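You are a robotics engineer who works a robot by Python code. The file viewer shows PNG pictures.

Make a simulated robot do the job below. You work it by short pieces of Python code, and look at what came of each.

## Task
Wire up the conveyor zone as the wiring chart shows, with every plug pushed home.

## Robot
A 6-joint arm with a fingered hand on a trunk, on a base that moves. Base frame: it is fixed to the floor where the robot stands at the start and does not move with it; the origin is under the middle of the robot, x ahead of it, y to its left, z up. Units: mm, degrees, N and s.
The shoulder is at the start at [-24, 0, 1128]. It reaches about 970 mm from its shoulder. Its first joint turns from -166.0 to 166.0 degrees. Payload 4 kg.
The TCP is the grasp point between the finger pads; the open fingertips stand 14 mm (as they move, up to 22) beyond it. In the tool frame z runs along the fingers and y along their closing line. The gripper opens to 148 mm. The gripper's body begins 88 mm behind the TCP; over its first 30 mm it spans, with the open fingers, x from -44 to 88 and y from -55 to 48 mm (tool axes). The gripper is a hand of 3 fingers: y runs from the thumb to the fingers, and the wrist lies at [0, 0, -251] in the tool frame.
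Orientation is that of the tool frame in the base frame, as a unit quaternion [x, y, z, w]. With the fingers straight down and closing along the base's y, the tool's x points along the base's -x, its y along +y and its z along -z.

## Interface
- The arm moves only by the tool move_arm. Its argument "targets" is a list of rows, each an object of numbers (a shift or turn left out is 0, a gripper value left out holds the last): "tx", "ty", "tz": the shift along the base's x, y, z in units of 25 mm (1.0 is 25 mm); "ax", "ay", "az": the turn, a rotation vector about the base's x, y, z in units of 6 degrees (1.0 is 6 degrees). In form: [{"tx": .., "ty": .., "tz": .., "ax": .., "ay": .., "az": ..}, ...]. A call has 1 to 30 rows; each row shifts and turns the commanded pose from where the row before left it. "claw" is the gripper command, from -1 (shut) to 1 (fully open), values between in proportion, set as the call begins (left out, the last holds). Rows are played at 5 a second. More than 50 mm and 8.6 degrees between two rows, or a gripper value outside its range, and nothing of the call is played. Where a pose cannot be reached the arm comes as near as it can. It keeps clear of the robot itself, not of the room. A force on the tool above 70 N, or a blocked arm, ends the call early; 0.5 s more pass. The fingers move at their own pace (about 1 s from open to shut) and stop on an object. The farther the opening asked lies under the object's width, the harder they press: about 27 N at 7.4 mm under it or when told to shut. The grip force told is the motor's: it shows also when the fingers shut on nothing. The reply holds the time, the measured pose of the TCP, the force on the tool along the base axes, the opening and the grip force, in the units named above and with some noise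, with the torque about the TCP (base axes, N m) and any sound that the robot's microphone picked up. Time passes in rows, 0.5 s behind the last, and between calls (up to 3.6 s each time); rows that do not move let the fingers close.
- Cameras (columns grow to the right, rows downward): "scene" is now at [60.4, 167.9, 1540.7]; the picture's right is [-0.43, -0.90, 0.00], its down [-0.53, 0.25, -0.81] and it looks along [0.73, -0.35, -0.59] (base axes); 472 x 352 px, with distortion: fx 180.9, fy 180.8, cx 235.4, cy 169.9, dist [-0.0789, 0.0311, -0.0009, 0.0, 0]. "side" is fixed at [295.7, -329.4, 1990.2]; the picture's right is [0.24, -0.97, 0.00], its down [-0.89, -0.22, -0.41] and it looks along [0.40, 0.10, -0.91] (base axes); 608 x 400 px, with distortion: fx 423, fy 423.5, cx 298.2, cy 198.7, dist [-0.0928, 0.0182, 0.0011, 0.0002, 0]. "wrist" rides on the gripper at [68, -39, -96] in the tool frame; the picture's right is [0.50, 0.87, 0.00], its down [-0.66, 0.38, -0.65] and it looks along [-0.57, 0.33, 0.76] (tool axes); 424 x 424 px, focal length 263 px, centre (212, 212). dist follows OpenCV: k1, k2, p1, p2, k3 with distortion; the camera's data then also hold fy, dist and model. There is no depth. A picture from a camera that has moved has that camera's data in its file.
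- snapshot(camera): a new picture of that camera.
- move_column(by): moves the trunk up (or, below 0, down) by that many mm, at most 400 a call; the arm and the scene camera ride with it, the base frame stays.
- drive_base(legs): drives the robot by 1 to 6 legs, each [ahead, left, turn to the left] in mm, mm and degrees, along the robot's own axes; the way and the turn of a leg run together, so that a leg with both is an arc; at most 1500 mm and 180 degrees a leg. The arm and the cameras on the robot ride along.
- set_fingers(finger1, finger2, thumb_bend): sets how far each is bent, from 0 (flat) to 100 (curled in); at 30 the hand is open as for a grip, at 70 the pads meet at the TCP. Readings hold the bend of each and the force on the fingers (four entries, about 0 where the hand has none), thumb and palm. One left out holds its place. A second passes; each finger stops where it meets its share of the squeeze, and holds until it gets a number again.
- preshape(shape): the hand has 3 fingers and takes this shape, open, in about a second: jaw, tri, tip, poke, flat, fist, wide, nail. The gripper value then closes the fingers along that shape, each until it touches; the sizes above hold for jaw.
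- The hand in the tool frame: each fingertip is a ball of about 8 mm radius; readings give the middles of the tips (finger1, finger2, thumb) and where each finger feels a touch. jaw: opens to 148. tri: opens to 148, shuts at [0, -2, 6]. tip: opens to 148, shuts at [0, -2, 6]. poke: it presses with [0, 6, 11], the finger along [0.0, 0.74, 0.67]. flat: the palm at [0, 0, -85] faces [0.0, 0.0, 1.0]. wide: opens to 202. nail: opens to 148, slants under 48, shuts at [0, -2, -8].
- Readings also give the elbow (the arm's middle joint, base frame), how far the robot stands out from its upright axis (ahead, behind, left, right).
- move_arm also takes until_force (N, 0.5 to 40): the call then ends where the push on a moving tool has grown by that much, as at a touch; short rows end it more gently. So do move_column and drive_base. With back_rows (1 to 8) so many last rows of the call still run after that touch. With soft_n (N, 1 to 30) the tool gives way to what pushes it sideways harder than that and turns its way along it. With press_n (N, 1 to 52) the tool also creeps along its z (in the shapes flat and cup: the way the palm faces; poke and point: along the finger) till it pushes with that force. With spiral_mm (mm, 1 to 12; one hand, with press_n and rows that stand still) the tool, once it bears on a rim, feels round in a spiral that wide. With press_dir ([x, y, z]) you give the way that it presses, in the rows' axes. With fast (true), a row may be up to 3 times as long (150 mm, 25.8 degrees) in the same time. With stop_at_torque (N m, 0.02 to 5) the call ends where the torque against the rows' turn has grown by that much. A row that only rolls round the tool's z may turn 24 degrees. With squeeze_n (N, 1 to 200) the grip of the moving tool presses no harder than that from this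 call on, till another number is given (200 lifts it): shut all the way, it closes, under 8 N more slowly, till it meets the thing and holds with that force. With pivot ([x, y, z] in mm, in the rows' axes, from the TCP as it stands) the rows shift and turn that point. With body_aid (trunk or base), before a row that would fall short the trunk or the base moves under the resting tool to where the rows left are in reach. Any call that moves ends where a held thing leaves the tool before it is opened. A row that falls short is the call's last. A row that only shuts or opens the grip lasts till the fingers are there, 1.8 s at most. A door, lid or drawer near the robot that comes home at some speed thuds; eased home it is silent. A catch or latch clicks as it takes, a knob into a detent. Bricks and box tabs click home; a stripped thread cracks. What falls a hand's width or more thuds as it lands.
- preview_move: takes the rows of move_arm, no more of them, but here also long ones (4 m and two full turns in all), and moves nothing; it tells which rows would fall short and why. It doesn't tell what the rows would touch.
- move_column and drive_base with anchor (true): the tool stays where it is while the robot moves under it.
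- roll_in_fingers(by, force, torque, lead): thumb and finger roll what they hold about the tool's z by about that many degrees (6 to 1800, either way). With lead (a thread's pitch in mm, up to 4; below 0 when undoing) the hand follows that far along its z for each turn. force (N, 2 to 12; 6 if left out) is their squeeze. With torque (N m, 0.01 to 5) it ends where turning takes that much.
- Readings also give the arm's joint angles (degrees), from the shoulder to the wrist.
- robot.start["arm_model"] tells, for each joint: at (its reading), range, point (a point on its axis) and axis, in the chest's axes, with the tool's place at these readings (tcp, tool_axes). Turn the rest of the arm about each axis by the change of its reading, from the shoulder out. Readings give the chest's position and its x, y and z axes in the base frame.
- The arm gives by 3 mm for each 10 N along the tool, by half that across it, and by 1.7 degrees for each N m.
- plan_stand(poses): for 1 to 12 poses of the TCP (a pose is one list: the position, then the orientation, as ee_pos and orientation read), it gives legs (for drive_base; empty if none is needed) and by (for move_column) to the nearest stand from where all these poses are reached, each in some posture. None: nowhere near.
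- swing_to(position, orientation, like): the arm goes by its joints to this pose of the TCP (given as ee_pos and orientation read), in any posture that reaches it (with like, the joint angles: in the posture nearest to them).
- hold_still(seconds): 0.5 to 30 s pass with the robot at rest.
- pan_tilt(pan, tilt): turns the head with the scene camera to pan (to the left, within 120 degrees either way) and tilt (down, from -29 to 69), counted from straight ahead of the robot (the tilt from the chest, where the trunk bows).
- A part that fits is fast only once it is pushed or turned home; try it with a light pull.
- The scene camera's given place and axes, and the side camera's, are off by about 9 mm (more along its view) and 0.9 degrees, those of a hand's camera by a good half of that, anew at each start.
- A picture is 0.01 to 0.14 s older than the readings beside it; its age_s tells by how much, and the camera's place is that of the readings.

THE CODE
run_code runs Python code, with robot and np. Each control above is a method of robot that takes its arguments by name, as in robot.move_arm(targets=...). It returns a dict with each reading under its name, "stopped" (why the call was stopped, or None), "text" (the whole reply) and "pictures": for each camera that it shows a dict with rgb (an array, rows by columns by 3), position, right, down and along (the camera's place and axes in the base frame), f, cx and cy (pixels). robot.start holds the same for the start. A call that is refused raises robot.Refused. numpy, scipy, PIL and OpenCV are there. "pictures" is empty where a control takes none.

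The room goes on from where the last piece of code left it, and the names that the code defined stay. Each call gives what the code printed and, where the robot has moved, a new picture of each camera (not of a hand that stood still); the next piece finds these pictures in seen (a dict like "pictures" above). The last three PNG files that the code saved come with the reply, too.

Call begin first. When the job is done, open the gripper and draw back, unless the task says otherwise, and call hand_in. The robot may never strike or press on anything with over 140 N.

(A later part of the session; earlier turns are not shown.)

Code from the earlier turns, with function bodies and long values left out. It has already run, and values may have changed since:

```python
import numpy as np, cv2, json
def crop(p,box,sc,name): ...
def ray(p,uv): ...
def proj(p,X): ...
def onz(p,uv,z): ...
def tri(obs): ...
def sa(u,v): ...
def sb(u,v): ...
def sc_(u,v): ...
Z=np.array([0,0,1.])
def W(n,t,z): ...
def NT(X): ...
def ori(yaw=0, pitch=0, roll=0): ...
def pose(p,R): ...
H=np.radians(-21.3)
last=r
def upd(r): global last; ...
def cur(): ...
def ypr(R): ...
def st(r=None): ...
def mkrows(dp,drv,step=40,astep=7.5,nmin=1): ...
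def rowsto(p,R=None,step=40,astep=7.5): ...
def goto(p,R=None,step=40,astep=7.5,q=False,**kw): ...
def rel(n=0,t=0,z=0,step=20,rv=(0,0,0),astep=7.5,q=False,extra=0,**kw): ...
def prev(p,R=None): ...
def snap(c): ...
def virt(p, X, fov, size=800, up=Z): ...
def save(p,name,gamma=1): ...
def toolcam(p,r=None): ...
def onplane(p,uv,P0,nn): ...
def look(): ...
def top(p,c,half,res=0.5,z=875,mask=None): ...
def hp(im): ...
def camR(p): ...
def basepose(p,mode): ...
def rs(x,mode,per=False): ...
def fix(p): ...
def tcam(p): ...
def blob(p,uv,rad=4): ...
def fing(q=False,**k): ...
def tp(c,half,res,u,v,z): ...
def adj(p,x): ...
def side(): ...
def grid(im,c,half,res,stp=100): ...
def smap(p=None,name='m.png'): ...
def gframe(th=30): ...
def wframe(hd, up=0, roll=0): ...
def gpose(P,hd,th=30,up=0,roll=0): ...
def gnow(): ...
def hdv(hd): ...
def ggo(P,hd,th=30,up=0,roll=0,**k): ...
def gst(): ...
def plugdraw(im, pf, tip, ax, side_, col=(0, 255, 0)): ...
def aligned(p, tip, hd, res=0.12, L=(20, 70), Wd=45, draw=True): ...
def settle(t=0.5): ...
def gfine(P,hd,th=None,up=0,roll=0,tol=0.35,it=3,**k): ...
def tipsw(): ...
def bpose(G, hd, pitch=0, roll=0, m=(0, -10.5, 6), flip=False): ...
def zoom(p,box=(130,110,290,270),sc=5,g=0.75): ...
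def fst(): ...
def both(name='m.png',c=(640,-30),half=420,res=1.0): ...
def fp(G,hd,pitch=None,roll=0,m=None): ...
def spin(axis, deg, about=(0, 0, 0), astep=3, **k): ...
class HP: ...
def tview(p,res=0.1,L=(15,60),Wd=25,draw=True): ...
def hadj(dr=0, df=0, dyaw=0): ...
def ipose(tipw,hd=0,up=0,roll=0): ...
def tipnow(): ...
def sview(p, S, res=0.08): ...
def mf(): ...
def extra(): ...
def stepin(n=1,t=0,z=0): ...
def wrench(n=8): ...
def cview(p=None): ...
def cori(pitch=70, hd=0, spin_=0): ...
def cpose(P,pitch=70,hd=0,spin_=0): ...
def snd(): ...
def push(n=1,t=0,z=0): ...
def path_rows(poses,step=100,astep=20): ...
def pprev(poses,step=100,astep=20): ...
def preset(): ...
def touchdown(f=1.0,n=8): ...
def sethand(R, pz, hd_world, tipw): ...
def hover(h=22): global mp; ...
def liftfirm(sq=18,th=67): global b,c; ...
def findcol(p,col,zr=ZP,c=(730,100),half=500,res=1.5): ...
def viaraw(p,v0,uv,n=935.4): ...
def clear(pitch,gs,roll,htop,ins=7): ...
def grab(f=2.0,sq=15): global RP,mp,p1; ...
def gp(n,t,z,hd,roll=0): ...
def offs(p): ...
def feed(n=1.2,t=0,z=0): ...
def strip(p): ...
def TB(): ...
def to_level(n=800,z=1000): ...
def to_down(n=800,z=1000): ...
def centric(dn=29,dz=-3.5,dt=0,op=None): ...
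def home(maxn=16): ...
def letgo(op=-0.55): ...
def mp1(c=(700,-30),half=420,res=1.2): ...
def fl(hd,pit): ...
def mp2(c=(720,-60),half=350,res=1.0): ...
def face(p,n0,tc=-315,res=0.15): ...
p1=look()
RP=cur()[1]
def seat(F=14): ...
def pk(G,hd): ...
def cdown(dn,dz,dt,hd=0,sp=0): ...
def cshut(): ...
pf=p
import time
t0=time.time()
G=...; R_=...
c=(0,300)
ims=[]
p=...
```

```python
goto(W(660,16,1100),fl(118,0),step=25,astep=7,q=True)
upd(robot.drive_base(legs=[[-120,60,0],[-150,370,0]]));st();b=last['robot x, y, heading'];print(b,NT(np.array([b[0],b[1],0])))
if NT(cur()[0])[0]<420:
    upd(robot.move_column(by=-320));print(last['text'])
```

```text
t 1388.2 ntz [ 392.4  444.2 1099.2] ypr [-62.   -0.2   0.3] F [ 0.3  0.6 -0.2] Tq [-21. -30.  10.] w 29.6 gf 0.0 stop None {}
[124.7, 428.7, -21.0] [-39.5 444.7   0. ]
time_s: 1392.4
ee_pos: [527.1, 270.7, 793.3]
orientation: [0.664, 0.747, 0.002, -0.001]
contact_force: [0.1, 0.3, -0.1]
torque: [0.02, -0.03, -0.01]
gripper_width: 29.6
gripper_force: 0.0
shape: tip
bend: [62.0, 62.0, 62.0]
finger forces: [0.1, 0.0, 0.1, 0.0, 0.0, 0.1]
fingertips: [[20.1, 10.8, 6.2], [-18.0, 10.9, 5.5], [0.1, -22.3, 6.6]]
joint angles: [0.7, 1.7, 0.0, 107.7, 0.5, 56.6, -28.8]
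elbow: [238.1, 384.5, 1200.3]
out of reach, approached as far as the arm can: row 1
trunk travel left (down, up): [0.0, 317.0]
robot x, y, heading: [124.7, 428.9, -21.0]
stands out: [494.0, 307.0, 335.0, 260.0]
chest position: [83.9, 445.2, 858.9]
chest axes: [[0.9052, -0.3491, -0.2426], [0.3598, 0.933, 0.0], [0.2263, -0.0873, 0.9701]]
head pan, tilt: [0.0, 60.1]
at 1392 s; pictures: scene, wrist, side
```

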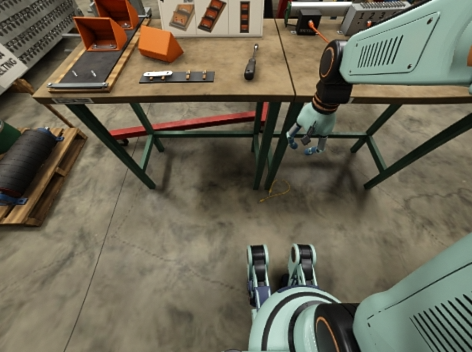

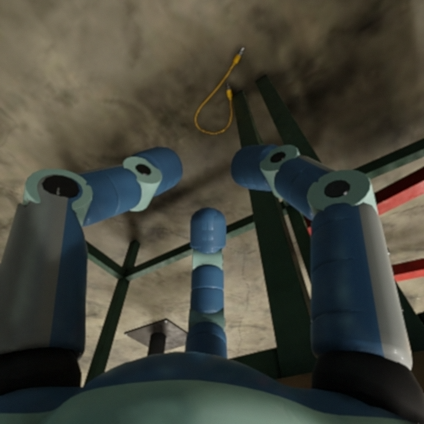

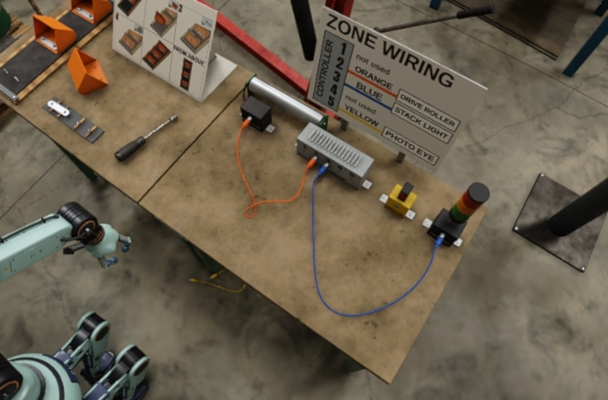

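```python
def BP():
    b=last['robot x, y, heading'];return np.array([b[0],b[1],0.]),b[2]-np.degrees(H)
B,bh=BP()
def tst(brg,r,z=13,hd=118,pit=0):
    d=hdv(bh+brg)
    rows=path_rows([(B+d*470+Z*500,fl(hd,0)),(B+d*(r+30)+Z*200,fl(hd,pit)),(B+d*r+Z*z,fl(hd,pit))],150,25)
    return len(rows),robot.preview_move(targets=rows)['text'].split('\n')[0][:150]
for brg in(0,-35,35,-60):
    for r in(330,370,400):
        print(brg,r,tst(brg,r))
```

```text
0 330 (7, 'every row is in reach')
0 370 (7, 'every row is in reach')
0 400 (7, 'every row is in reach')
-35 330 (8, 'would fall short: row 6, 7 (row 6: joint 6 at its end (1 is at the shoulder); short by 37.0 mm and 1.0 degrees; another posture of the arm reaches the')
-35 370 (8, 'every row is in reach')
-35 400 (8, 'every row is in reach')
35 330 (8, 'every row is in reach')
35 370 (8, 'every row is in reach')
35 400 (8, 'every row is in reach')
-60 330 (9, 'would fall short: row 7, 8, 9 (row 7: joint 6 at its end (1 is at the shoulder); short by 96.0 mm and 1.0 degrees; another posture of the arm reaches ')
-60 370 (9, 'every row is in reach')
-60 400 (9, 'would fall short: row 9 (row 9: joint 2 at its end (1 is at the shoulder); short by 8.0 mm and 0.0 degrees; no clear posture reaches the last pose fro')
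at 1392 s; pictures: scene, wrist, side
```

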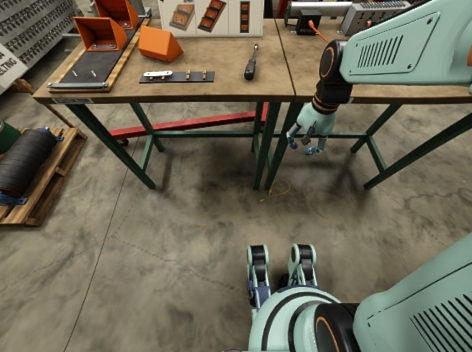

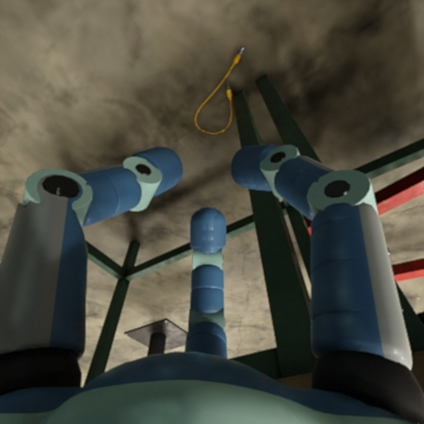

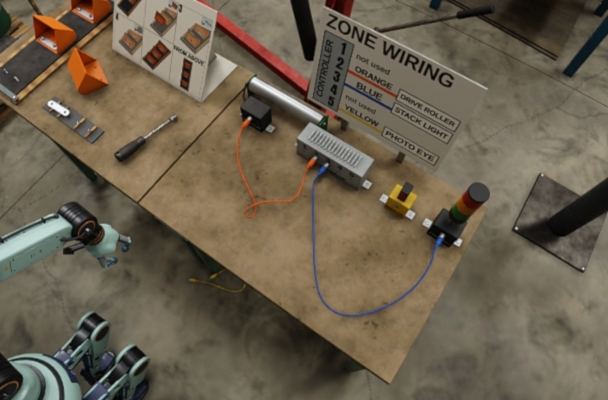

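```python
upd(robot.preshape(shape='jaw'));upd(robot.move_arm(targets=[dict(tx=0.)]*3,claw=-0.5));preset()
pa=fix(look())
d=hdv(bh)
goto(B+d*460+Z*520,fl(118,0),step=25);goto(B+d*410+Z*230,fl(118,0),step=20);settle();print(last['joint angles'],NT(np.array(last['elbow'])),last['trunk travel left (down, up)'],last['stands out'])
pb=fix(look());c=(530,420)
save(np.hstack([grid(top(x,c,200,0.5,z=7),c,200,0.5,50) for x in(pa,pb)]),'m.png',.6)
```

```text
{'finger1': 71, 'finger2': 71, 'thumb_bend': 60} [70.0, 70.0, 60.0] [[6.4, 2.8, 6.0], [-7.4, 3.1, 6.1], [-0.1, -25.4, 5.7]] d 28.9 [0.0, 0.0, 0.0, 0.0, 0.0, 0.1] 0.1
t 1402.2 ntz [418.5 449.2 517.9] ypr [-62.   -0.2   0.1] F [ 0.1 -0.2 -0.4] Tq [17. 39.  0.] w 15.3 gf 0.0 stop None {}
t 1405.7 ntz [371.4 447.5 231.1] ypr [-62.1   0.2  -0. ] F [ 0.  -0.3 -0.8] Tq [-11.  28.  30.] w 15.3 gf 0.0 stop None {}
[0.0, 74.1, 0.0, 89.9, -1.0, 1.9, -26.8] [320.1 446.9 826.5] [-3.0, 314.0] [464.0, 307.0, 335.0, 260.0]
at 1407 s; pictures: scene, wrist, side, m.png
```

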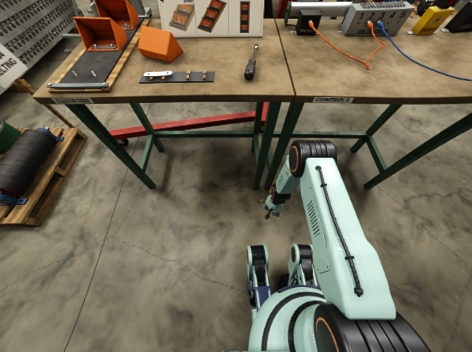

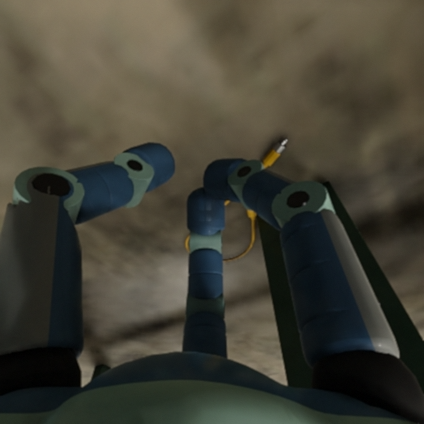

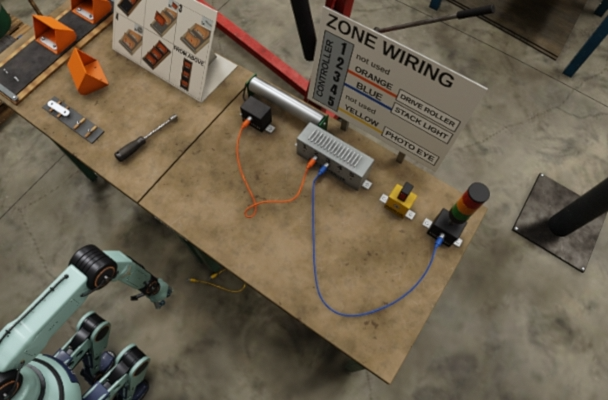

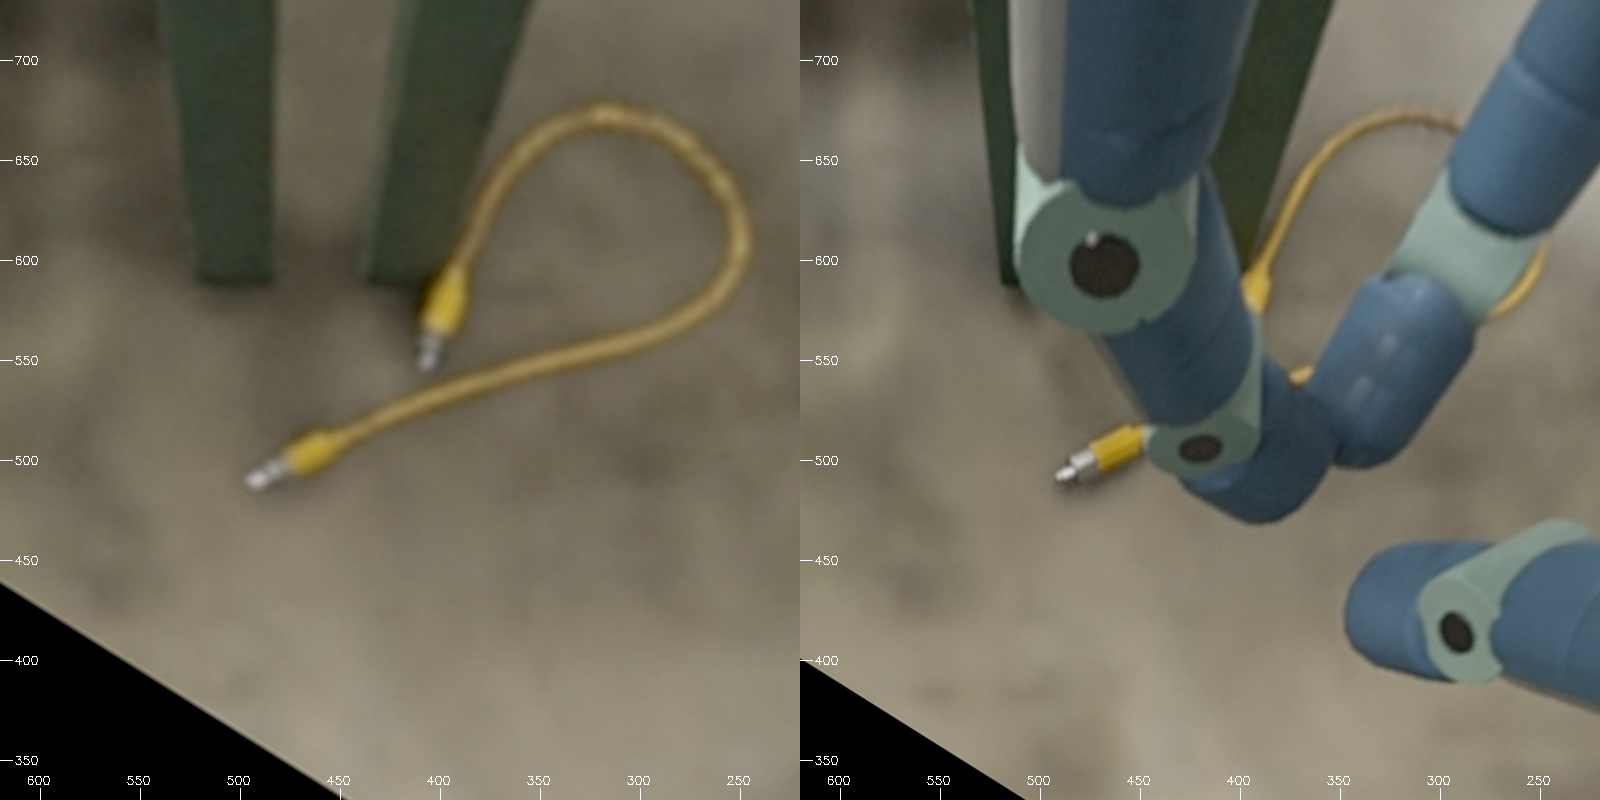

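```python
goto(B+d*385+Z*90,fl(118,0),step=15,until_force=5);settle();print(last['joint angles'],NT(np.array(last['elbow'])),last['stands out'])
if not last['stopped'] and last['elbow'][2]<760:
    upd(robot.drive_base(legs=[[160,22,0]],until_force=8));st();B,bh=BP();print(NT(B),bh,NT(np.array(last['elbow'])))
    PIT=0;ROLL=0;YO=0;GS=31;hd=118;tip=W(491,492,7.5)
    p=fix(look());im,mp=aligned(p,tip,hd);save(im,'a.png',.8)
```

```text
t 1412.8 ntz [345.2 446.3  90.6] ypr [-62.1   0.1   0.1] F [ 0.5 -0.  -0.2] Tq [  7. -19. -20.] w 15.3 gf 0.1 stop None {}
[0.0, 96.8, 0.0, 64.9, -1.1, 4.2, -26.6] [279.1 448.1 685.2] [439.0, 307.0, 335.0, 260.0]
t 1417.0 ntz [507.  470.4  91.2] ypr [-61.9   0.1   0.1] F [-0.  -0.5  0.2] Tq [-39.  17.   0.] w 15.3 gf 0.0 stop None {}
[117.2 469.1   0. ] 0.5 [441.7 471.6 683.8]
at 1417 s; pictures: scene, wrist, side, a.png
```

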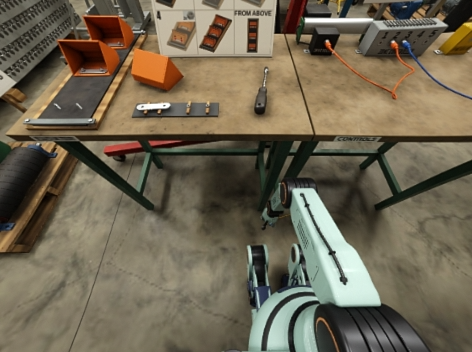

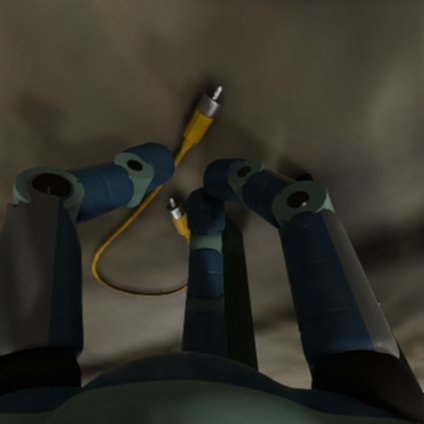

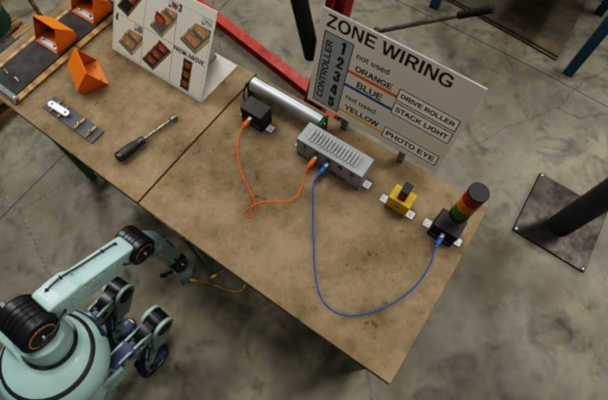

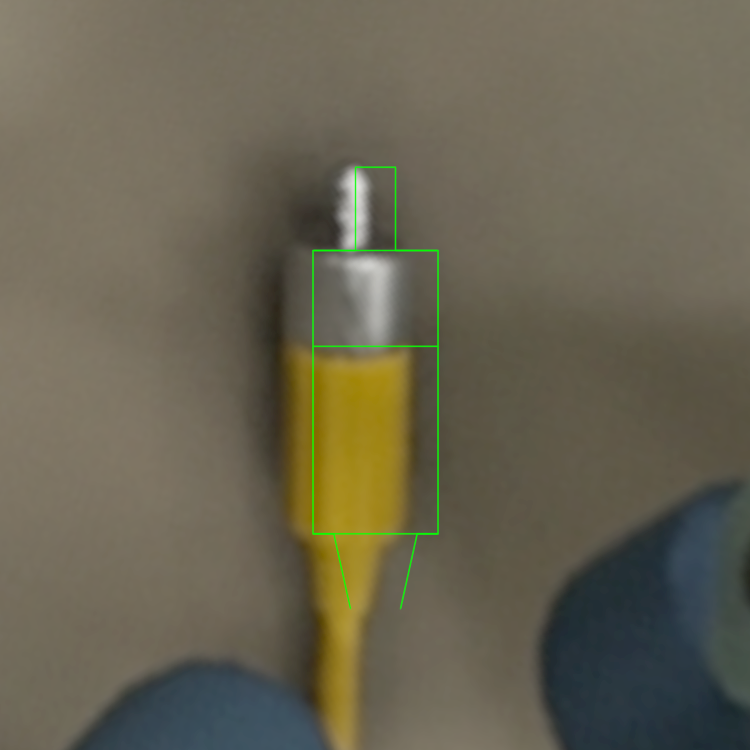

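```python
tip=mp(351,166);hd=117;print(NT(tip))
pprev([pk(tip-hdv(hd)*GS+Z*20,hd),pk(tip-hdv(hd)*GS-Z*3,hd)],20,5)
goto(*pk(tip-hdv(hd)*GS+Z*45,hd),step=6,until_force=4,q=True)
hover(20);st()
```

```text
[488.4 490.7   7.5]
5 every row is in reach
[[513.3 475.9  28.8]
 [519.9 463.8  28.7]
 [491.2 457.3  29.1]] [0.2, 109.8, 0.0, 42.7, -0.1, 13.4, -26.9] None
t 1422.3 ntz [513.7 469.   34.8] ypr [-62.9   0.1  -0.1] F [-0.3 -0.2 -0.2] Tq [ -4.   9. -30.] w 15.3 gf 0.1 stop None {}
at 1422 s; pictures: scene, wrist, side, a.png
```

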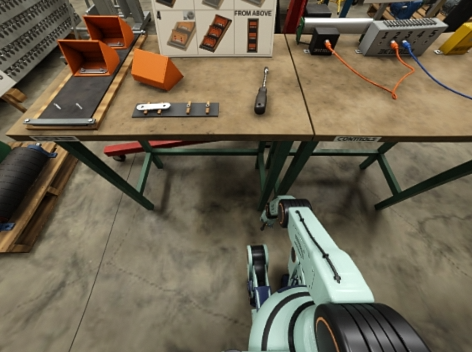

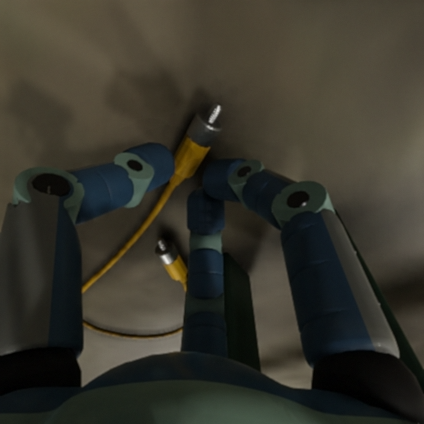

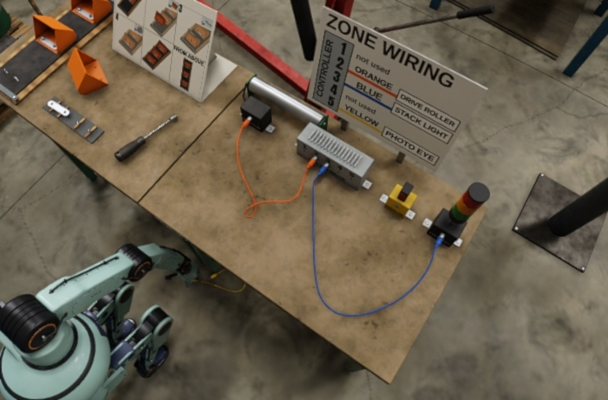

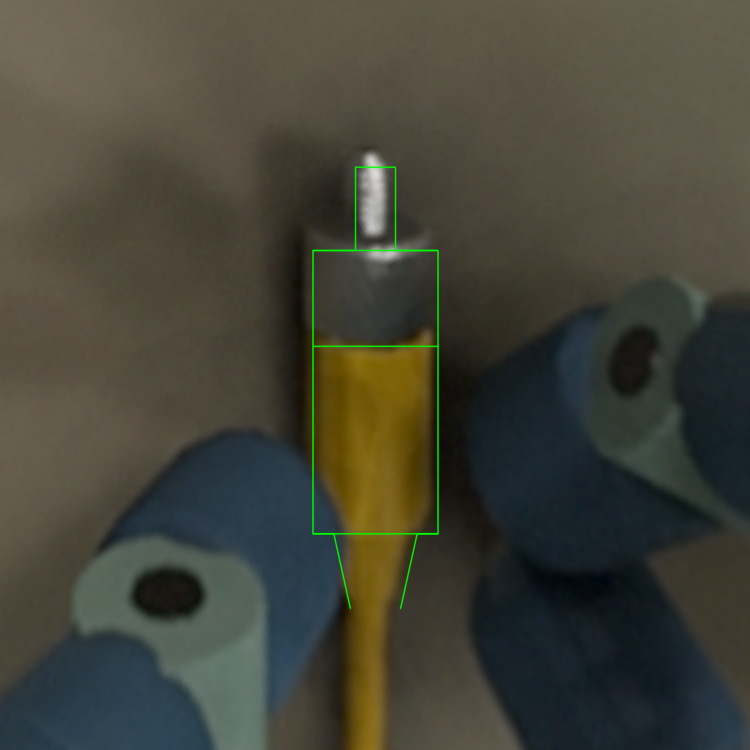

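```python
tip=mp(369,154);hd=117;GS=30.5;grab(1.5,14)
```

```text
[70.0, 70.0, 59.0] [[6.4, 2.8, 6.0], [-7.1, 3.3, 4.5], [1.0, -26.7, 5.0]] [0.0, 0.0, 0.0, 0.0, 0.1, 0.1] None meanF [-0.7 -0.1  1.6]
[[510.4 477.5   8.8]
 [516.9 465.6  10.2]
 [486.5 459.5   9.6]]
[71.0, 72.0, 60.0] [[7.6, 3.2, 5.1], [-6.4, 0.8, 4.0], [0.5, -24.7, 4.9]] [0.0, 4.9, 0.1, 0.0, 3.4, 0.1] [None, [-2.8, -3.3, 4.0], [-0.7, -20.3, 7.3]] meanF [0.2 0.1 0.2]
[70.0, 71.0, 63.0] [[7.3, 4.8, 4.7], [-6.2, 3.3, 4.0], [-0.9, -20.9, 6.2]] [0.1, 9.1, 0.0, 0.0, 9.6, 0.0] [None, [-3.2, -0.4, 5.1], [0.0, -16.6, 8.1]] meanF [-0.  -0.1  2.5]
[70.0, 71.0, 66.0] [[7.1, 4.3, 5.4], [-5.5, 2.6, 5.3], [-0.1, -20.6, 8.8]] [0.0, 8.1, 0.1, 0.0, 17.7, 0.0] [None, [-4.0, -1.7, 7.0], [-0.7, -20.9, 15.3]] meanF [-0.2  2.9 11.7]
[[511.8 481.2  12.5]
 [515.9 469.2  12.6]
 [492.8 463.5   9.1]]
t 1437.8 ntz [511.1 472.9  17.9] ypr [-63.1  -0.2  -0.1] F [ 0.2  3.2 11.4] Tq [-120.  254.  -90.] w 11.8 gf 12.3 stop None {'touch': [None, [-3.3, -0.1, 5.3], [-1.3, -20.9, 15.0]]}
at 1438 s; pictures: scene, wrist, side, a.png
```

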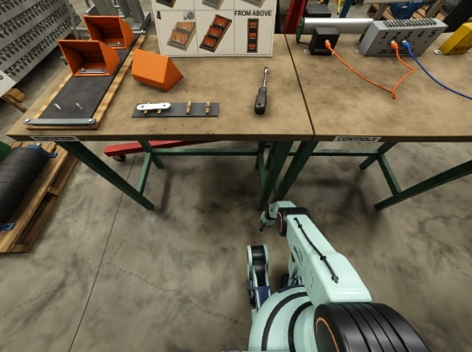

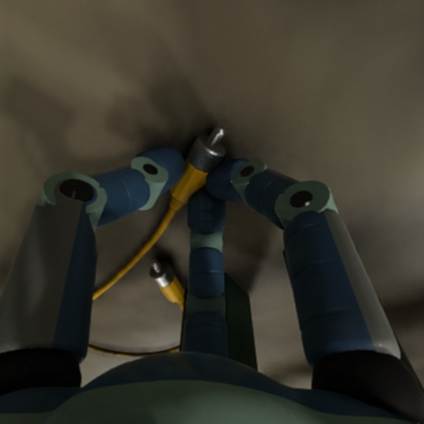

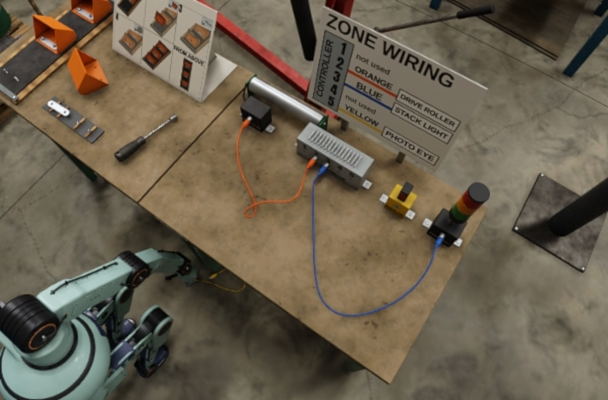

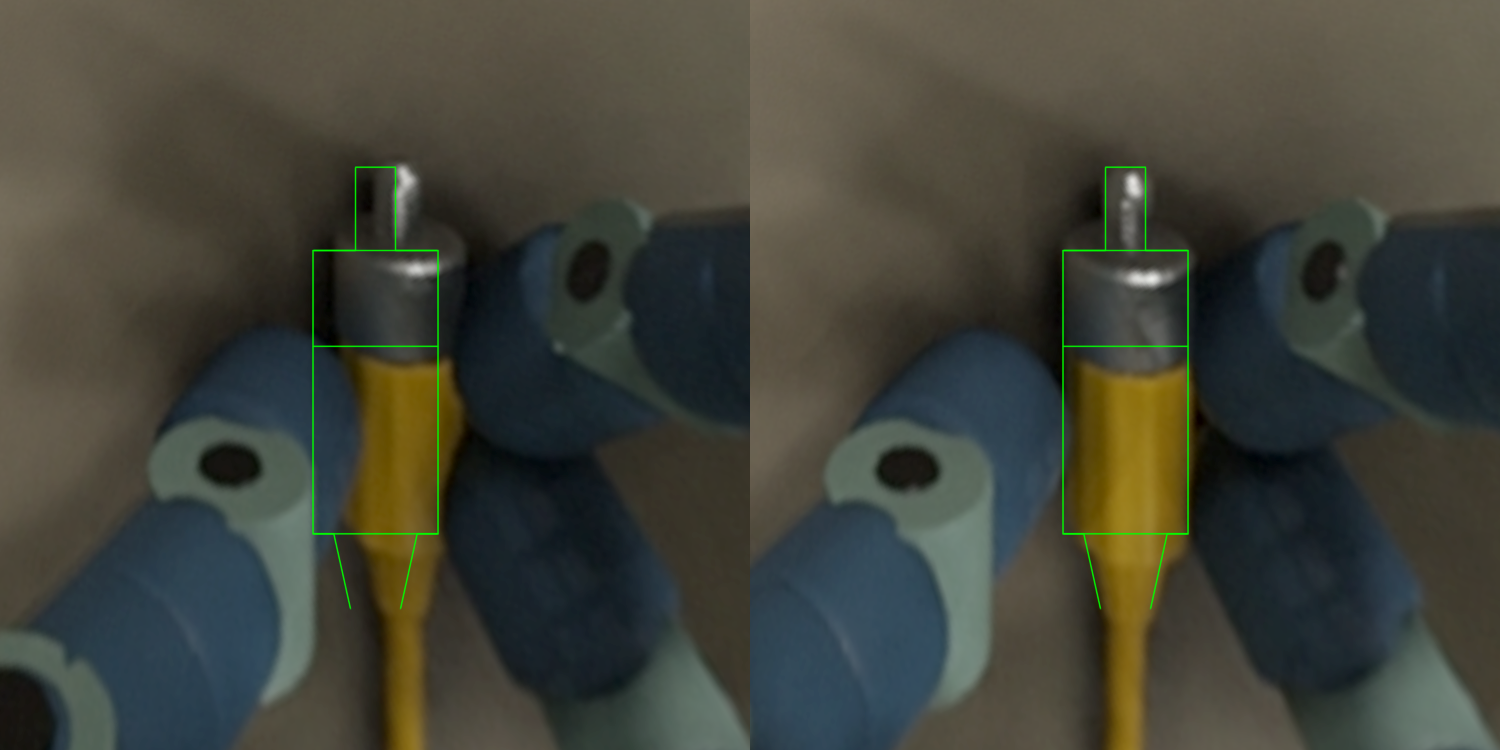

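```python
for dz in(2,2,3,3):
    rel(z=dz,step=1,q=True);settle();fst()
print(tipsw())
p=look();sethand(*pk(tip-hdv(hd)*GS,hd)[::-1],hd,tip);save(tview(p),'a.png',.7)
```

```text
[70.0, 71.0, 66.0] [[7.8, 3.5, 5.6], [-5.5, 2.6, 5.3], [-0.1, -20.6, 8.8]] [0.0, 7.3, 0.1, 0.0, 13.2, 0.0] [None, [-2.7, 0.0, 6.1], [-0.9, -21.0, 15.3]] meanF [0.8 3.5 7.6]
[70.0, 71.0, 66.0] [[7.3, 5.2, 4.7], [-5.6, 3.4, 3.5], [0.4, -22.1, 8.6]] [0.0, 0.0, 0.1, 0.0, 5.7, 0.0] [None, None, [0.0, -21.2, 15.6]] meanF [ 0.3 -0.7  2.9]
[70.0, 71.0, 66.0] [[7.3, 5.2, 4.7], [-5.8, 3.6, 5.3], [0.4, -22.1, 8.6]] [0.0, 0.0, 0.0, 0.1, 2.0, 0.1] [None, None, [-0.7, -15.5, 10.7]] meanF [ 0.2 -0.6 -0.3]
[70.0, 71.0, 66.0] [[7.3, 5.2, 4.7], [-5.8, 3.6, 5.3], [0.4, -22.1, 8.6]] [0.1, 0.0, 0.0, 0.0, 1.9, 0.1] [None, None, [0.4, -15.0, 11.4]] meanF [ 0.2  0.4 -0.3]
[[511.6 479.9  19.7]
 [516.1 467.5  19. ]
 [490.4 461.4  15.6]]
at 1443 s; pictures: scene, wrist, side, a.png
```

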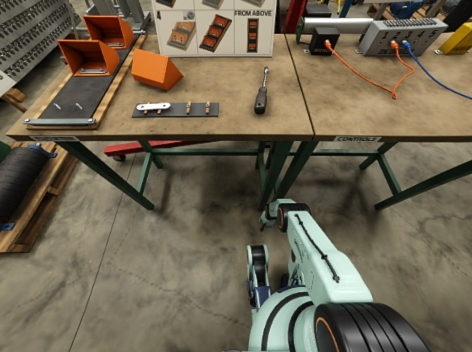

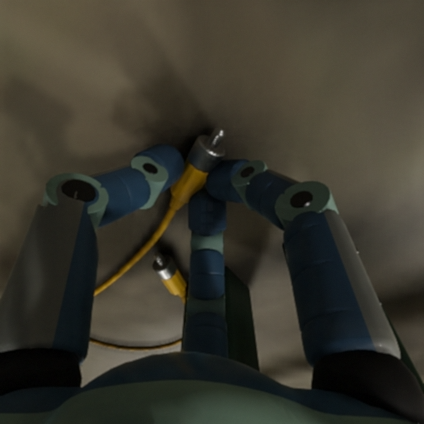

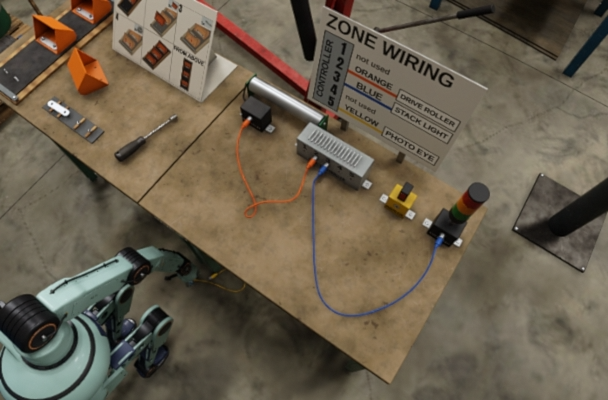

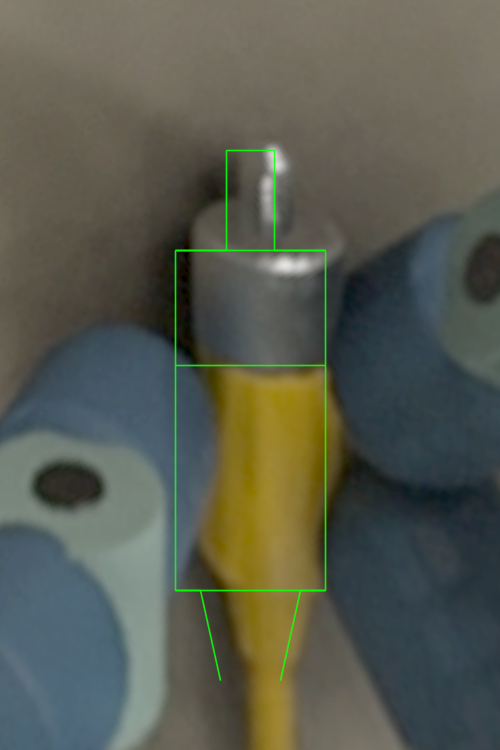

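```python
rel(z=-4,step=1,q=True);fing(thumb_bend=62);fing(finger1=69,finger2=68,thumb_bend=59)
rel(z=16,step=4,q=True);settle()
fing(finger1=71,finger2=69,thumb_bend=60);fing(finger1=71,finger2=71,thumb_bend=60)
p=fix(look());im,mp=aligned(p,tip,hd);save(im,'a.png',.8);print(tipsw())
```

```text
{'thumb_bend': 62} [70.0, 71.0, 62.0] [[6.9, 3.6, 4.9], [-5.8, 3.5, 4.0], [0.2, -22.8, 5.6]] d 27.2 [0.1, 0.0, 0.0, 0.0, 0.0, 0.0] 0.1
{'finger1': 69, 'finger2': 68, 'thumb_bend': 59} [69.0, 68.0, 60.0] [[9.1, 3.9, 5.8], [-10.5, 5.8, 6.4], [-0.1, -27.8, 5.8]] d 33.0 [0.0, 0.1, 0.1, 0.0, 0.0, 0.0] 0.1
{'finger1': 71, 'finger2': 69, 'thumb_bend': 60} [71.0, 68.0, 61.0] [[5.7, 4.2, 5.8], [-8.7, 4.0, 5.8], [0.5, -25.9, 5.6]] d 30.5 [0.0, 0.0, 0.0, 0.0, 0.0, 0.0] 0.1
{'finger1': 71, 'finger2': 71, 'thumb_bend': 60} [71.0, 70.0, 61.0] [[5.6, 2.9, 3.8], [-7.3, 4.0, 5.0], [0.5, -25.9, 5.6]] d 29.3 [0.1, 0.1, 0.0, 0.1, 0.0, 0.0] 0.1
[[511.  477.1  32.2]
 [517.8 466.1  31. ]
 [487.6 459.5  30.3]]
at 1452 s; pictures: scene, wrist, side, a.png
```

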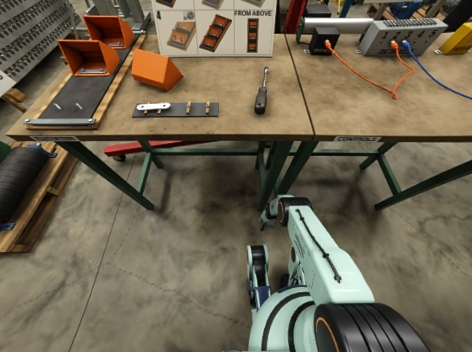

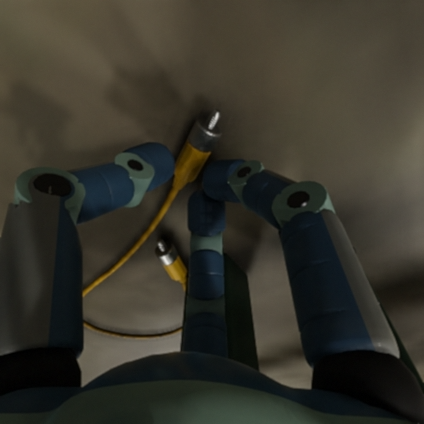

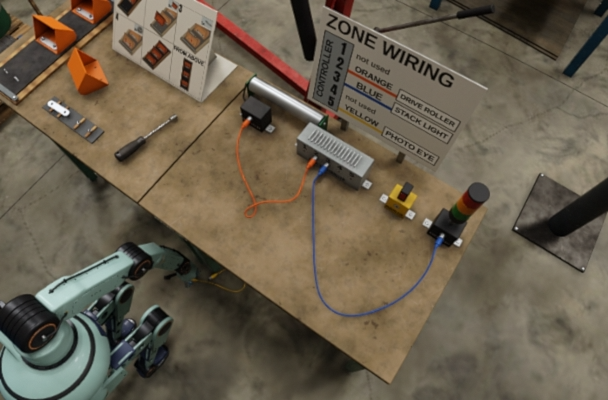

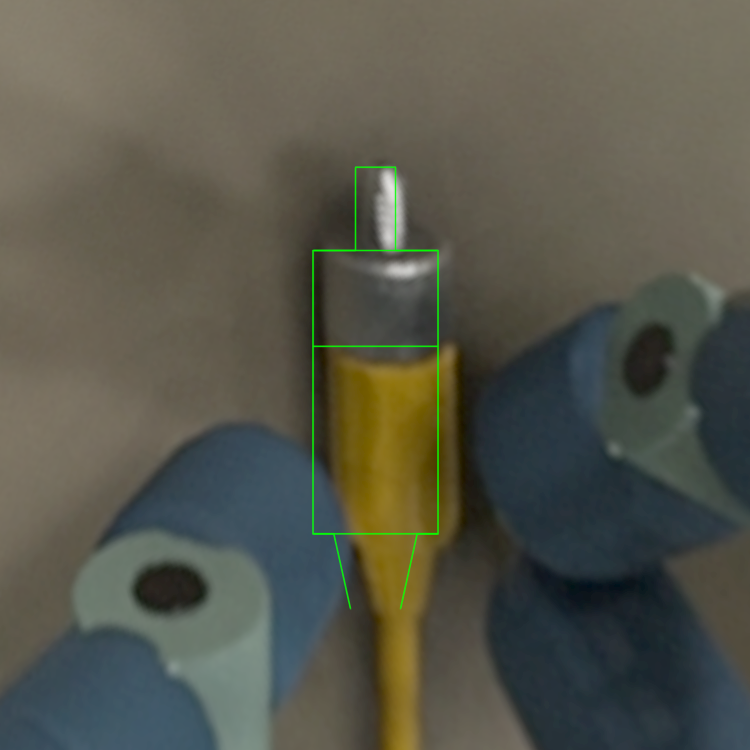

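```python
def grab2(f=1.2,sq=15,steps=(62,63,64,65,66)):
    global p1,RP,mp
    upd(robot.move_arm(targets=[dict(tx=0.)],squeeze_n=sq))
    goto(*pk(tip-hdv(hd)*GS+Z*14,hd),step=4,q=True);settle()
    goto(*pk(tip-hdv(hd)*GS+Z*3.5,hd),step=3,until_force=4,q=True);settle()
    touchdown(f,10);p0=look()
    for b in steps:
        fing(finger1=72,finger2=72,thumb_bend=b,q=True);fst()
        if mf()[2]>3.5:rel(z=1.0,q=True);settle();fst()
        if last['finger forces'][4]>10 and mf()[2]<3.5:break
    p1=look();RP=cur()[1];im,mp=aligned(fix(p1),tip,hd);save(np.hstack([im,aligned(fix(p0),tip,hd)[0]]),'a.png',.8);print(tipsw());st()
tip=mp(384,168);hd=118.9;YO=2;GS=30.5;grab2(1.0,15)
```

```text
[70.0, 70.0, 61.0] [[6.9, 3.6, 4.8], [-7.3, 4.0, 5.0], [-0.3, -24.6, 5.5]] [0.0, 0.1, 0.0, 0.0, 3.9, 0.0] [None, None, [-0.5, -26.9, 15.8]] meanF [-0.7 -0.1  2.8]
[[513.  480.   11.5]
 [520.7 468.1  11.2]
 [492.7 459.2  10.9]]
[71.0, 70.0, 64.0] [[6.3, 2.8, 5.1], [-7.3, 4.0, 5.2], [-0.3, -22.4, 8.4]] [0.0, 0.0, 0.0, 0.0, 11.6, 0.1] [None, None, [-0.8, -22.8, 15.5]] meanF [-2.1 -0.1  7.5]
[71.0, 70.0, 59.0] [[6.2, 2.2, 4.9], [-7.8, 2.7, 5.8], [-0.6, -25.6, 5.9]] [0.1, 0.0, 0.0, 0.0, 0.0, 0.1] None meanF [ 0.3 -0.   0.5]
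[71.0, 70.0, 64.0] [[5.7, 6.1, 4.5], [-6.5, 3.7, 5.4], [-0.3, -20.6, 6.4]] [0.0, 0.0, 0.0, 0.1, 4.9, 0.1] [None, None, [0.0, -15.1, 6.9]] meanF [-0.3 -0.3  0.7]
[71.0, 71.0, 62.0] [[6.5, 0.6, 4.1], [-5.4, 1.8, 4.7], [-0.2, -23.3, 6.2]] [8.4, 7.5, 0.0, 0.0, 9.1, 0.0] [[4.9, -2.9, 5.3], [-4.4, -2.1, 5.4], [1.0, -18.3, 6.8]] meanF [ 0.3 -0.1  0.7]
[69.0, 68.0, 64.0] [[5.7, 9.2, 6.1], [-6.3, 9.1, 7.3], [-0.1, -14.9, 3.6]] [4.1, 4.9, 0.0, 0.1, 5.2, 0.1] [[4.8, 4.7, 7.4], [-4.5, 4.7, 9.8], [0.3, -9.9, 6.8]] meanF [-0.8 -0.6  1.8]
[71.0, 71.0, 66.0] [[6.0, 2.8, 3.8], [-6.0, 3.4, 5.0], [-0.7, -20.1, 8.2]] [9.9, 10.1, 0.0, 0.1, 13.9, 0.1] [[5.3, -0.8, 7.1], [-4.7, -1.3, 7.7], [-0.8, -17.8, 10.7]] meanF [1.6 1.5 5.4]
[71.0, 71.0, 65.0] [[5.8, 2.9, 4.1], [-5.7, 3.0, 5.3], [-0.7, -19.4, 6.3]] [9.2, 10.0, 0.1, 0.0, 11.3, 0.1] [[6.3, 0.1, 5.9], [-4.5, 0.2, 5.4], [-0.8, -15.2, 8.9]] meanF [ 1.1 -0.3  2.4]
[[510.9 478.6  13.6]
 [517.9 468.   12. ]
 [496.1 460.7  11. ]]
t 1471.9 ntz [512.4 471.3  17.3] ypr [-58.9  -0.2   0. ] F [-0.3 -0.9  0.7] Tq [  7. -19.  30.] w 9.1 gf 14.9 stop None {'touch': [[6.1, -0.4, 6.4], [-3.8, -0.1, 5.5], [0.3, -15.4, 9.0]]}
at 1472 s; pictures: scene, wrist, side, a.png
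```

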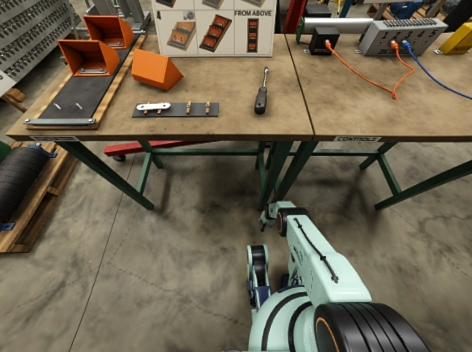

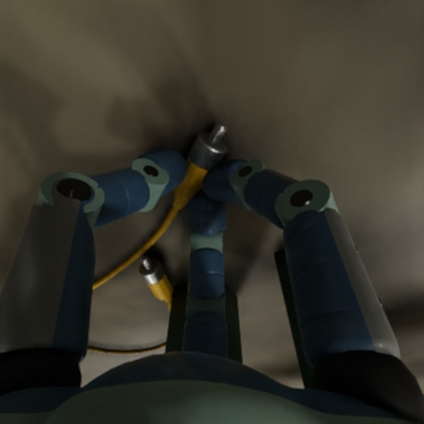

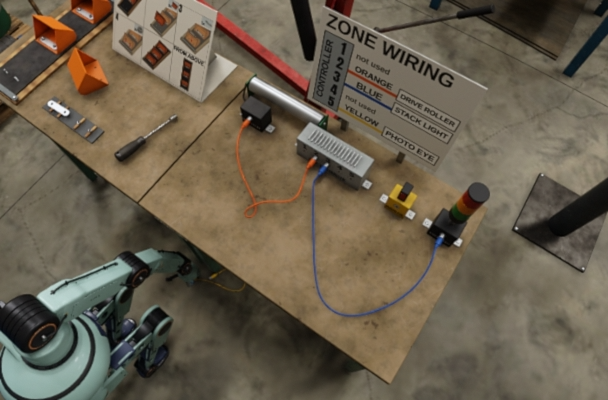

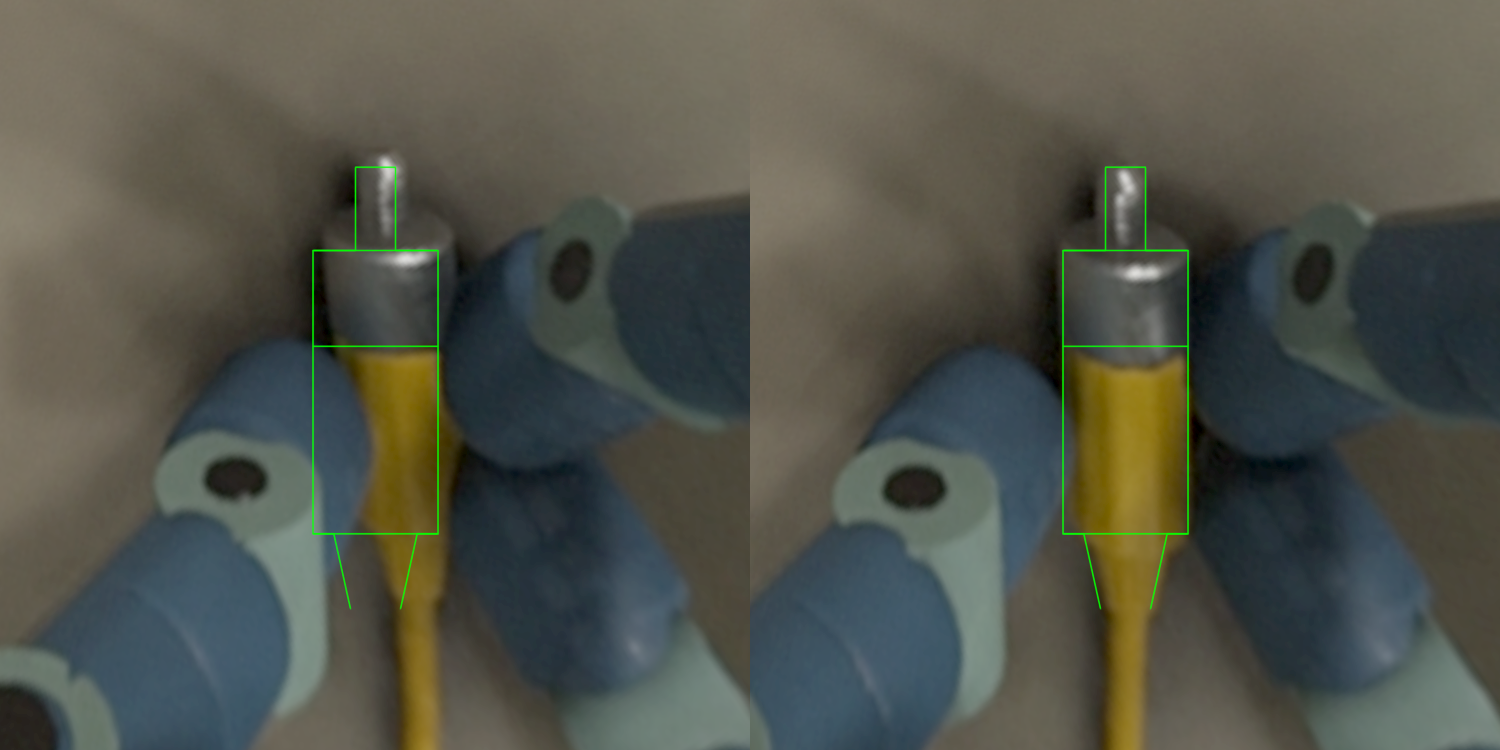

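```python
sethand(RP,p1['ee'],123,mp(383,154))
for dz in(3,4,10):
    rel(z=dz,step=1.5,q=True);settle();fst()
settle(2);fst()
p=look();save(tview(p),'a.png',.7)
```

```text
[71.0, 71.0, 65.0] [[7.0, 2.5, 3.7], [-5.6, 3.8, 4.7], [-0.7, -19.4, 6.3]] [8.8, 9.6, 0.1, 0.0, 11.0, 0.0] [[5.6, -0.7, 6.1], [-4.3, -0.2, 5.7], [0.3, -14.8, 8.9]] meanF [ 0.  -0.3 -0. ]
[71.0, 71.0, 65.0] [[7.0, 2.5, 3.7], [-5.6, 3.8, 4.7], [-0.7, -19.4, 6.3]] [8.8, 9.5, 0.0, 0.0, 11.0, 0.0] [[5.8, -0.4, 6.5], [-4.3, 0.5, 5.6], [0.1, -15.2, 8.9]] meanF [-0.3  0.1 -0.6]
[71.0, 71.0, 65.0] [[7.0, 2.5, 3.7], [-5.6, 3.8, 4.7], [-0.7, -19.4, 6.3]] [8.8, 9.5, 0.1, 0.0, 11.1, 0.0] [[6.3, -0.3, 6.8], [-4.3, 0.0, 6.4], [0.1, -15.2, 8.9]] meanF [-0.2 -0.1 -0.2]
[71.0, 71.0, 65.0] [[7.0, 2.5, 3.7], [-5.6, 3.8, 4.7], [-0.7, -19.4, 6.3]] [8.8, 9.5, 0.1, 0.0, 11.0, 0.0] [[5.6, 0.3, 7.4], [-4.5, -0.2, 5.2], [0.0, -15.0, 9.0]] meanF [ 0.1  0.2 -0.2]
at 1479 s; pictures: scene, wrist, side, a.png
```

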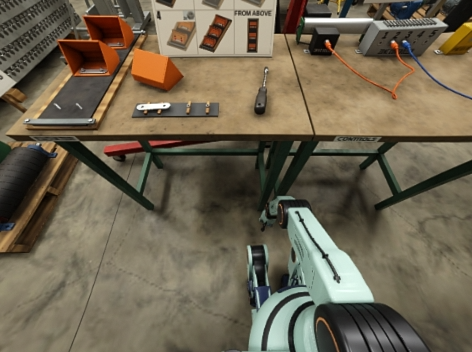

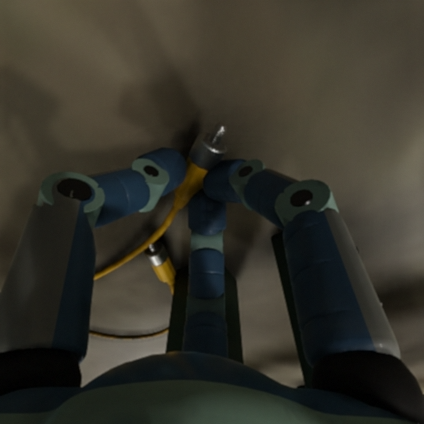

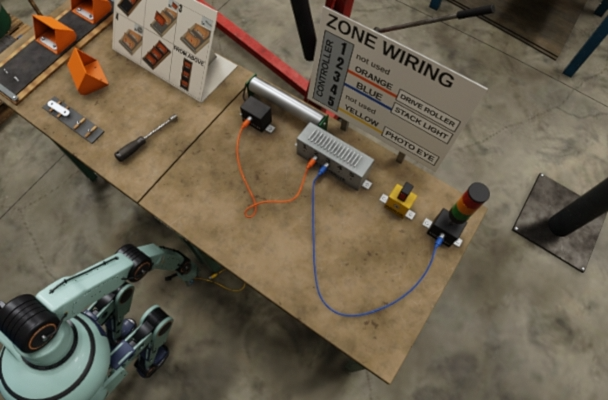

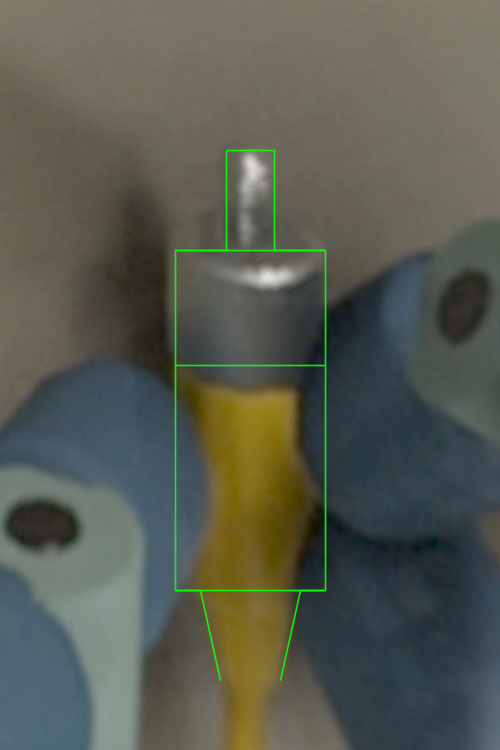

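```python
rel(n=-5,z=55,step=8,q=True);fst()
upd(robot.drive_base(legs=[[-170,0,0]]));fst();st();B,bh=BP();d=hdv(bh);print(NT(B))
if last['finger forces'][4]>4:
    goto(B+d*410+Z*230,fl(118,0),step=12,q=True);fst()
    goto(B+d*455+Z*520,fl(118,0),step=15,q=True);fst();st()
```

```text
[71.0, 71.0, 65.0] [[7.0, 2.5, 3.7], [-5.6, 3.8, 4.7], [-0.7, -19.4, 6.3]] [8.7, 9.5, 0.0, 0.0, 11.0, 0.0] [[5.6, 0.2, 6.6], [-4.4, 0.0, 5.6], [-0.4, -14.8, 9.5]] meanF None
[71.0, 71.0, 65.0] [[7.0, 2.5, 3.7], [-5.6, 3.8, 4.7], [-0.7, -19.4, 6.3]] [8.8, 9.6, 0.1, 0.0, 11.1, 0.0] [[5.8, -0.4, 7.5], [-3.2, 0.4, 6.3], [0.1, -14.9, 8.3]] meanF None
t 1482.8 ntz [340.7 469.3  87.8] ypr [-58.8  -0.2   0.3] F [-0.2 -0.4  0. ] Tq [24. 20. 20.] w 9.0 gf 15.0 stop None {'touch': [[5.8, -0.4, 7.5], [-3.2, 0.4, 6.3], [0.1, -14.9, 8.3]]}
[-51.8 469.2   0. ]
[71.0, 70.0, 65.0] [[6.8, 4.5, 4.5], [-5.6, 3.8, 4.7], [0.2, -17.9, 7.4]] [7.9, 7.5, 0.0, 0.0, 10.0, 0.0] [[5.5, 0.1, 7.1], [-4.7, 0.8, 8.1], [0.3, -14.1, 9.5]] meanF None
[70.0, 70.0, 65.0] [[7.6, 4.9, 4.3], [-6.6, 6.0, 4.6], [0.0, -17.7, 6.2]] [8.1, 7.4, 0.1, 0.2, 10.6, 0.0] [[5.7, 1.0, 6.8], [-4.1, 2.0, 7.3], [0.1, -11.9, 7.8]] meanF None
t 1490.7 ntz [403.  468.5 520.9] ypr [-62.1   0.3   0.4] F [-0.6 -0.3 -0.5] Tq [  0.   0. -20.] w 8.1 gf 13.2 stop None {'touch': [[5.7, 1.0, 6.8], [-4.1, 2.0, 7.3], [0.1, -11.9, 7.8]]}
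at 1491 s; pictures: scene, wrist, side
```

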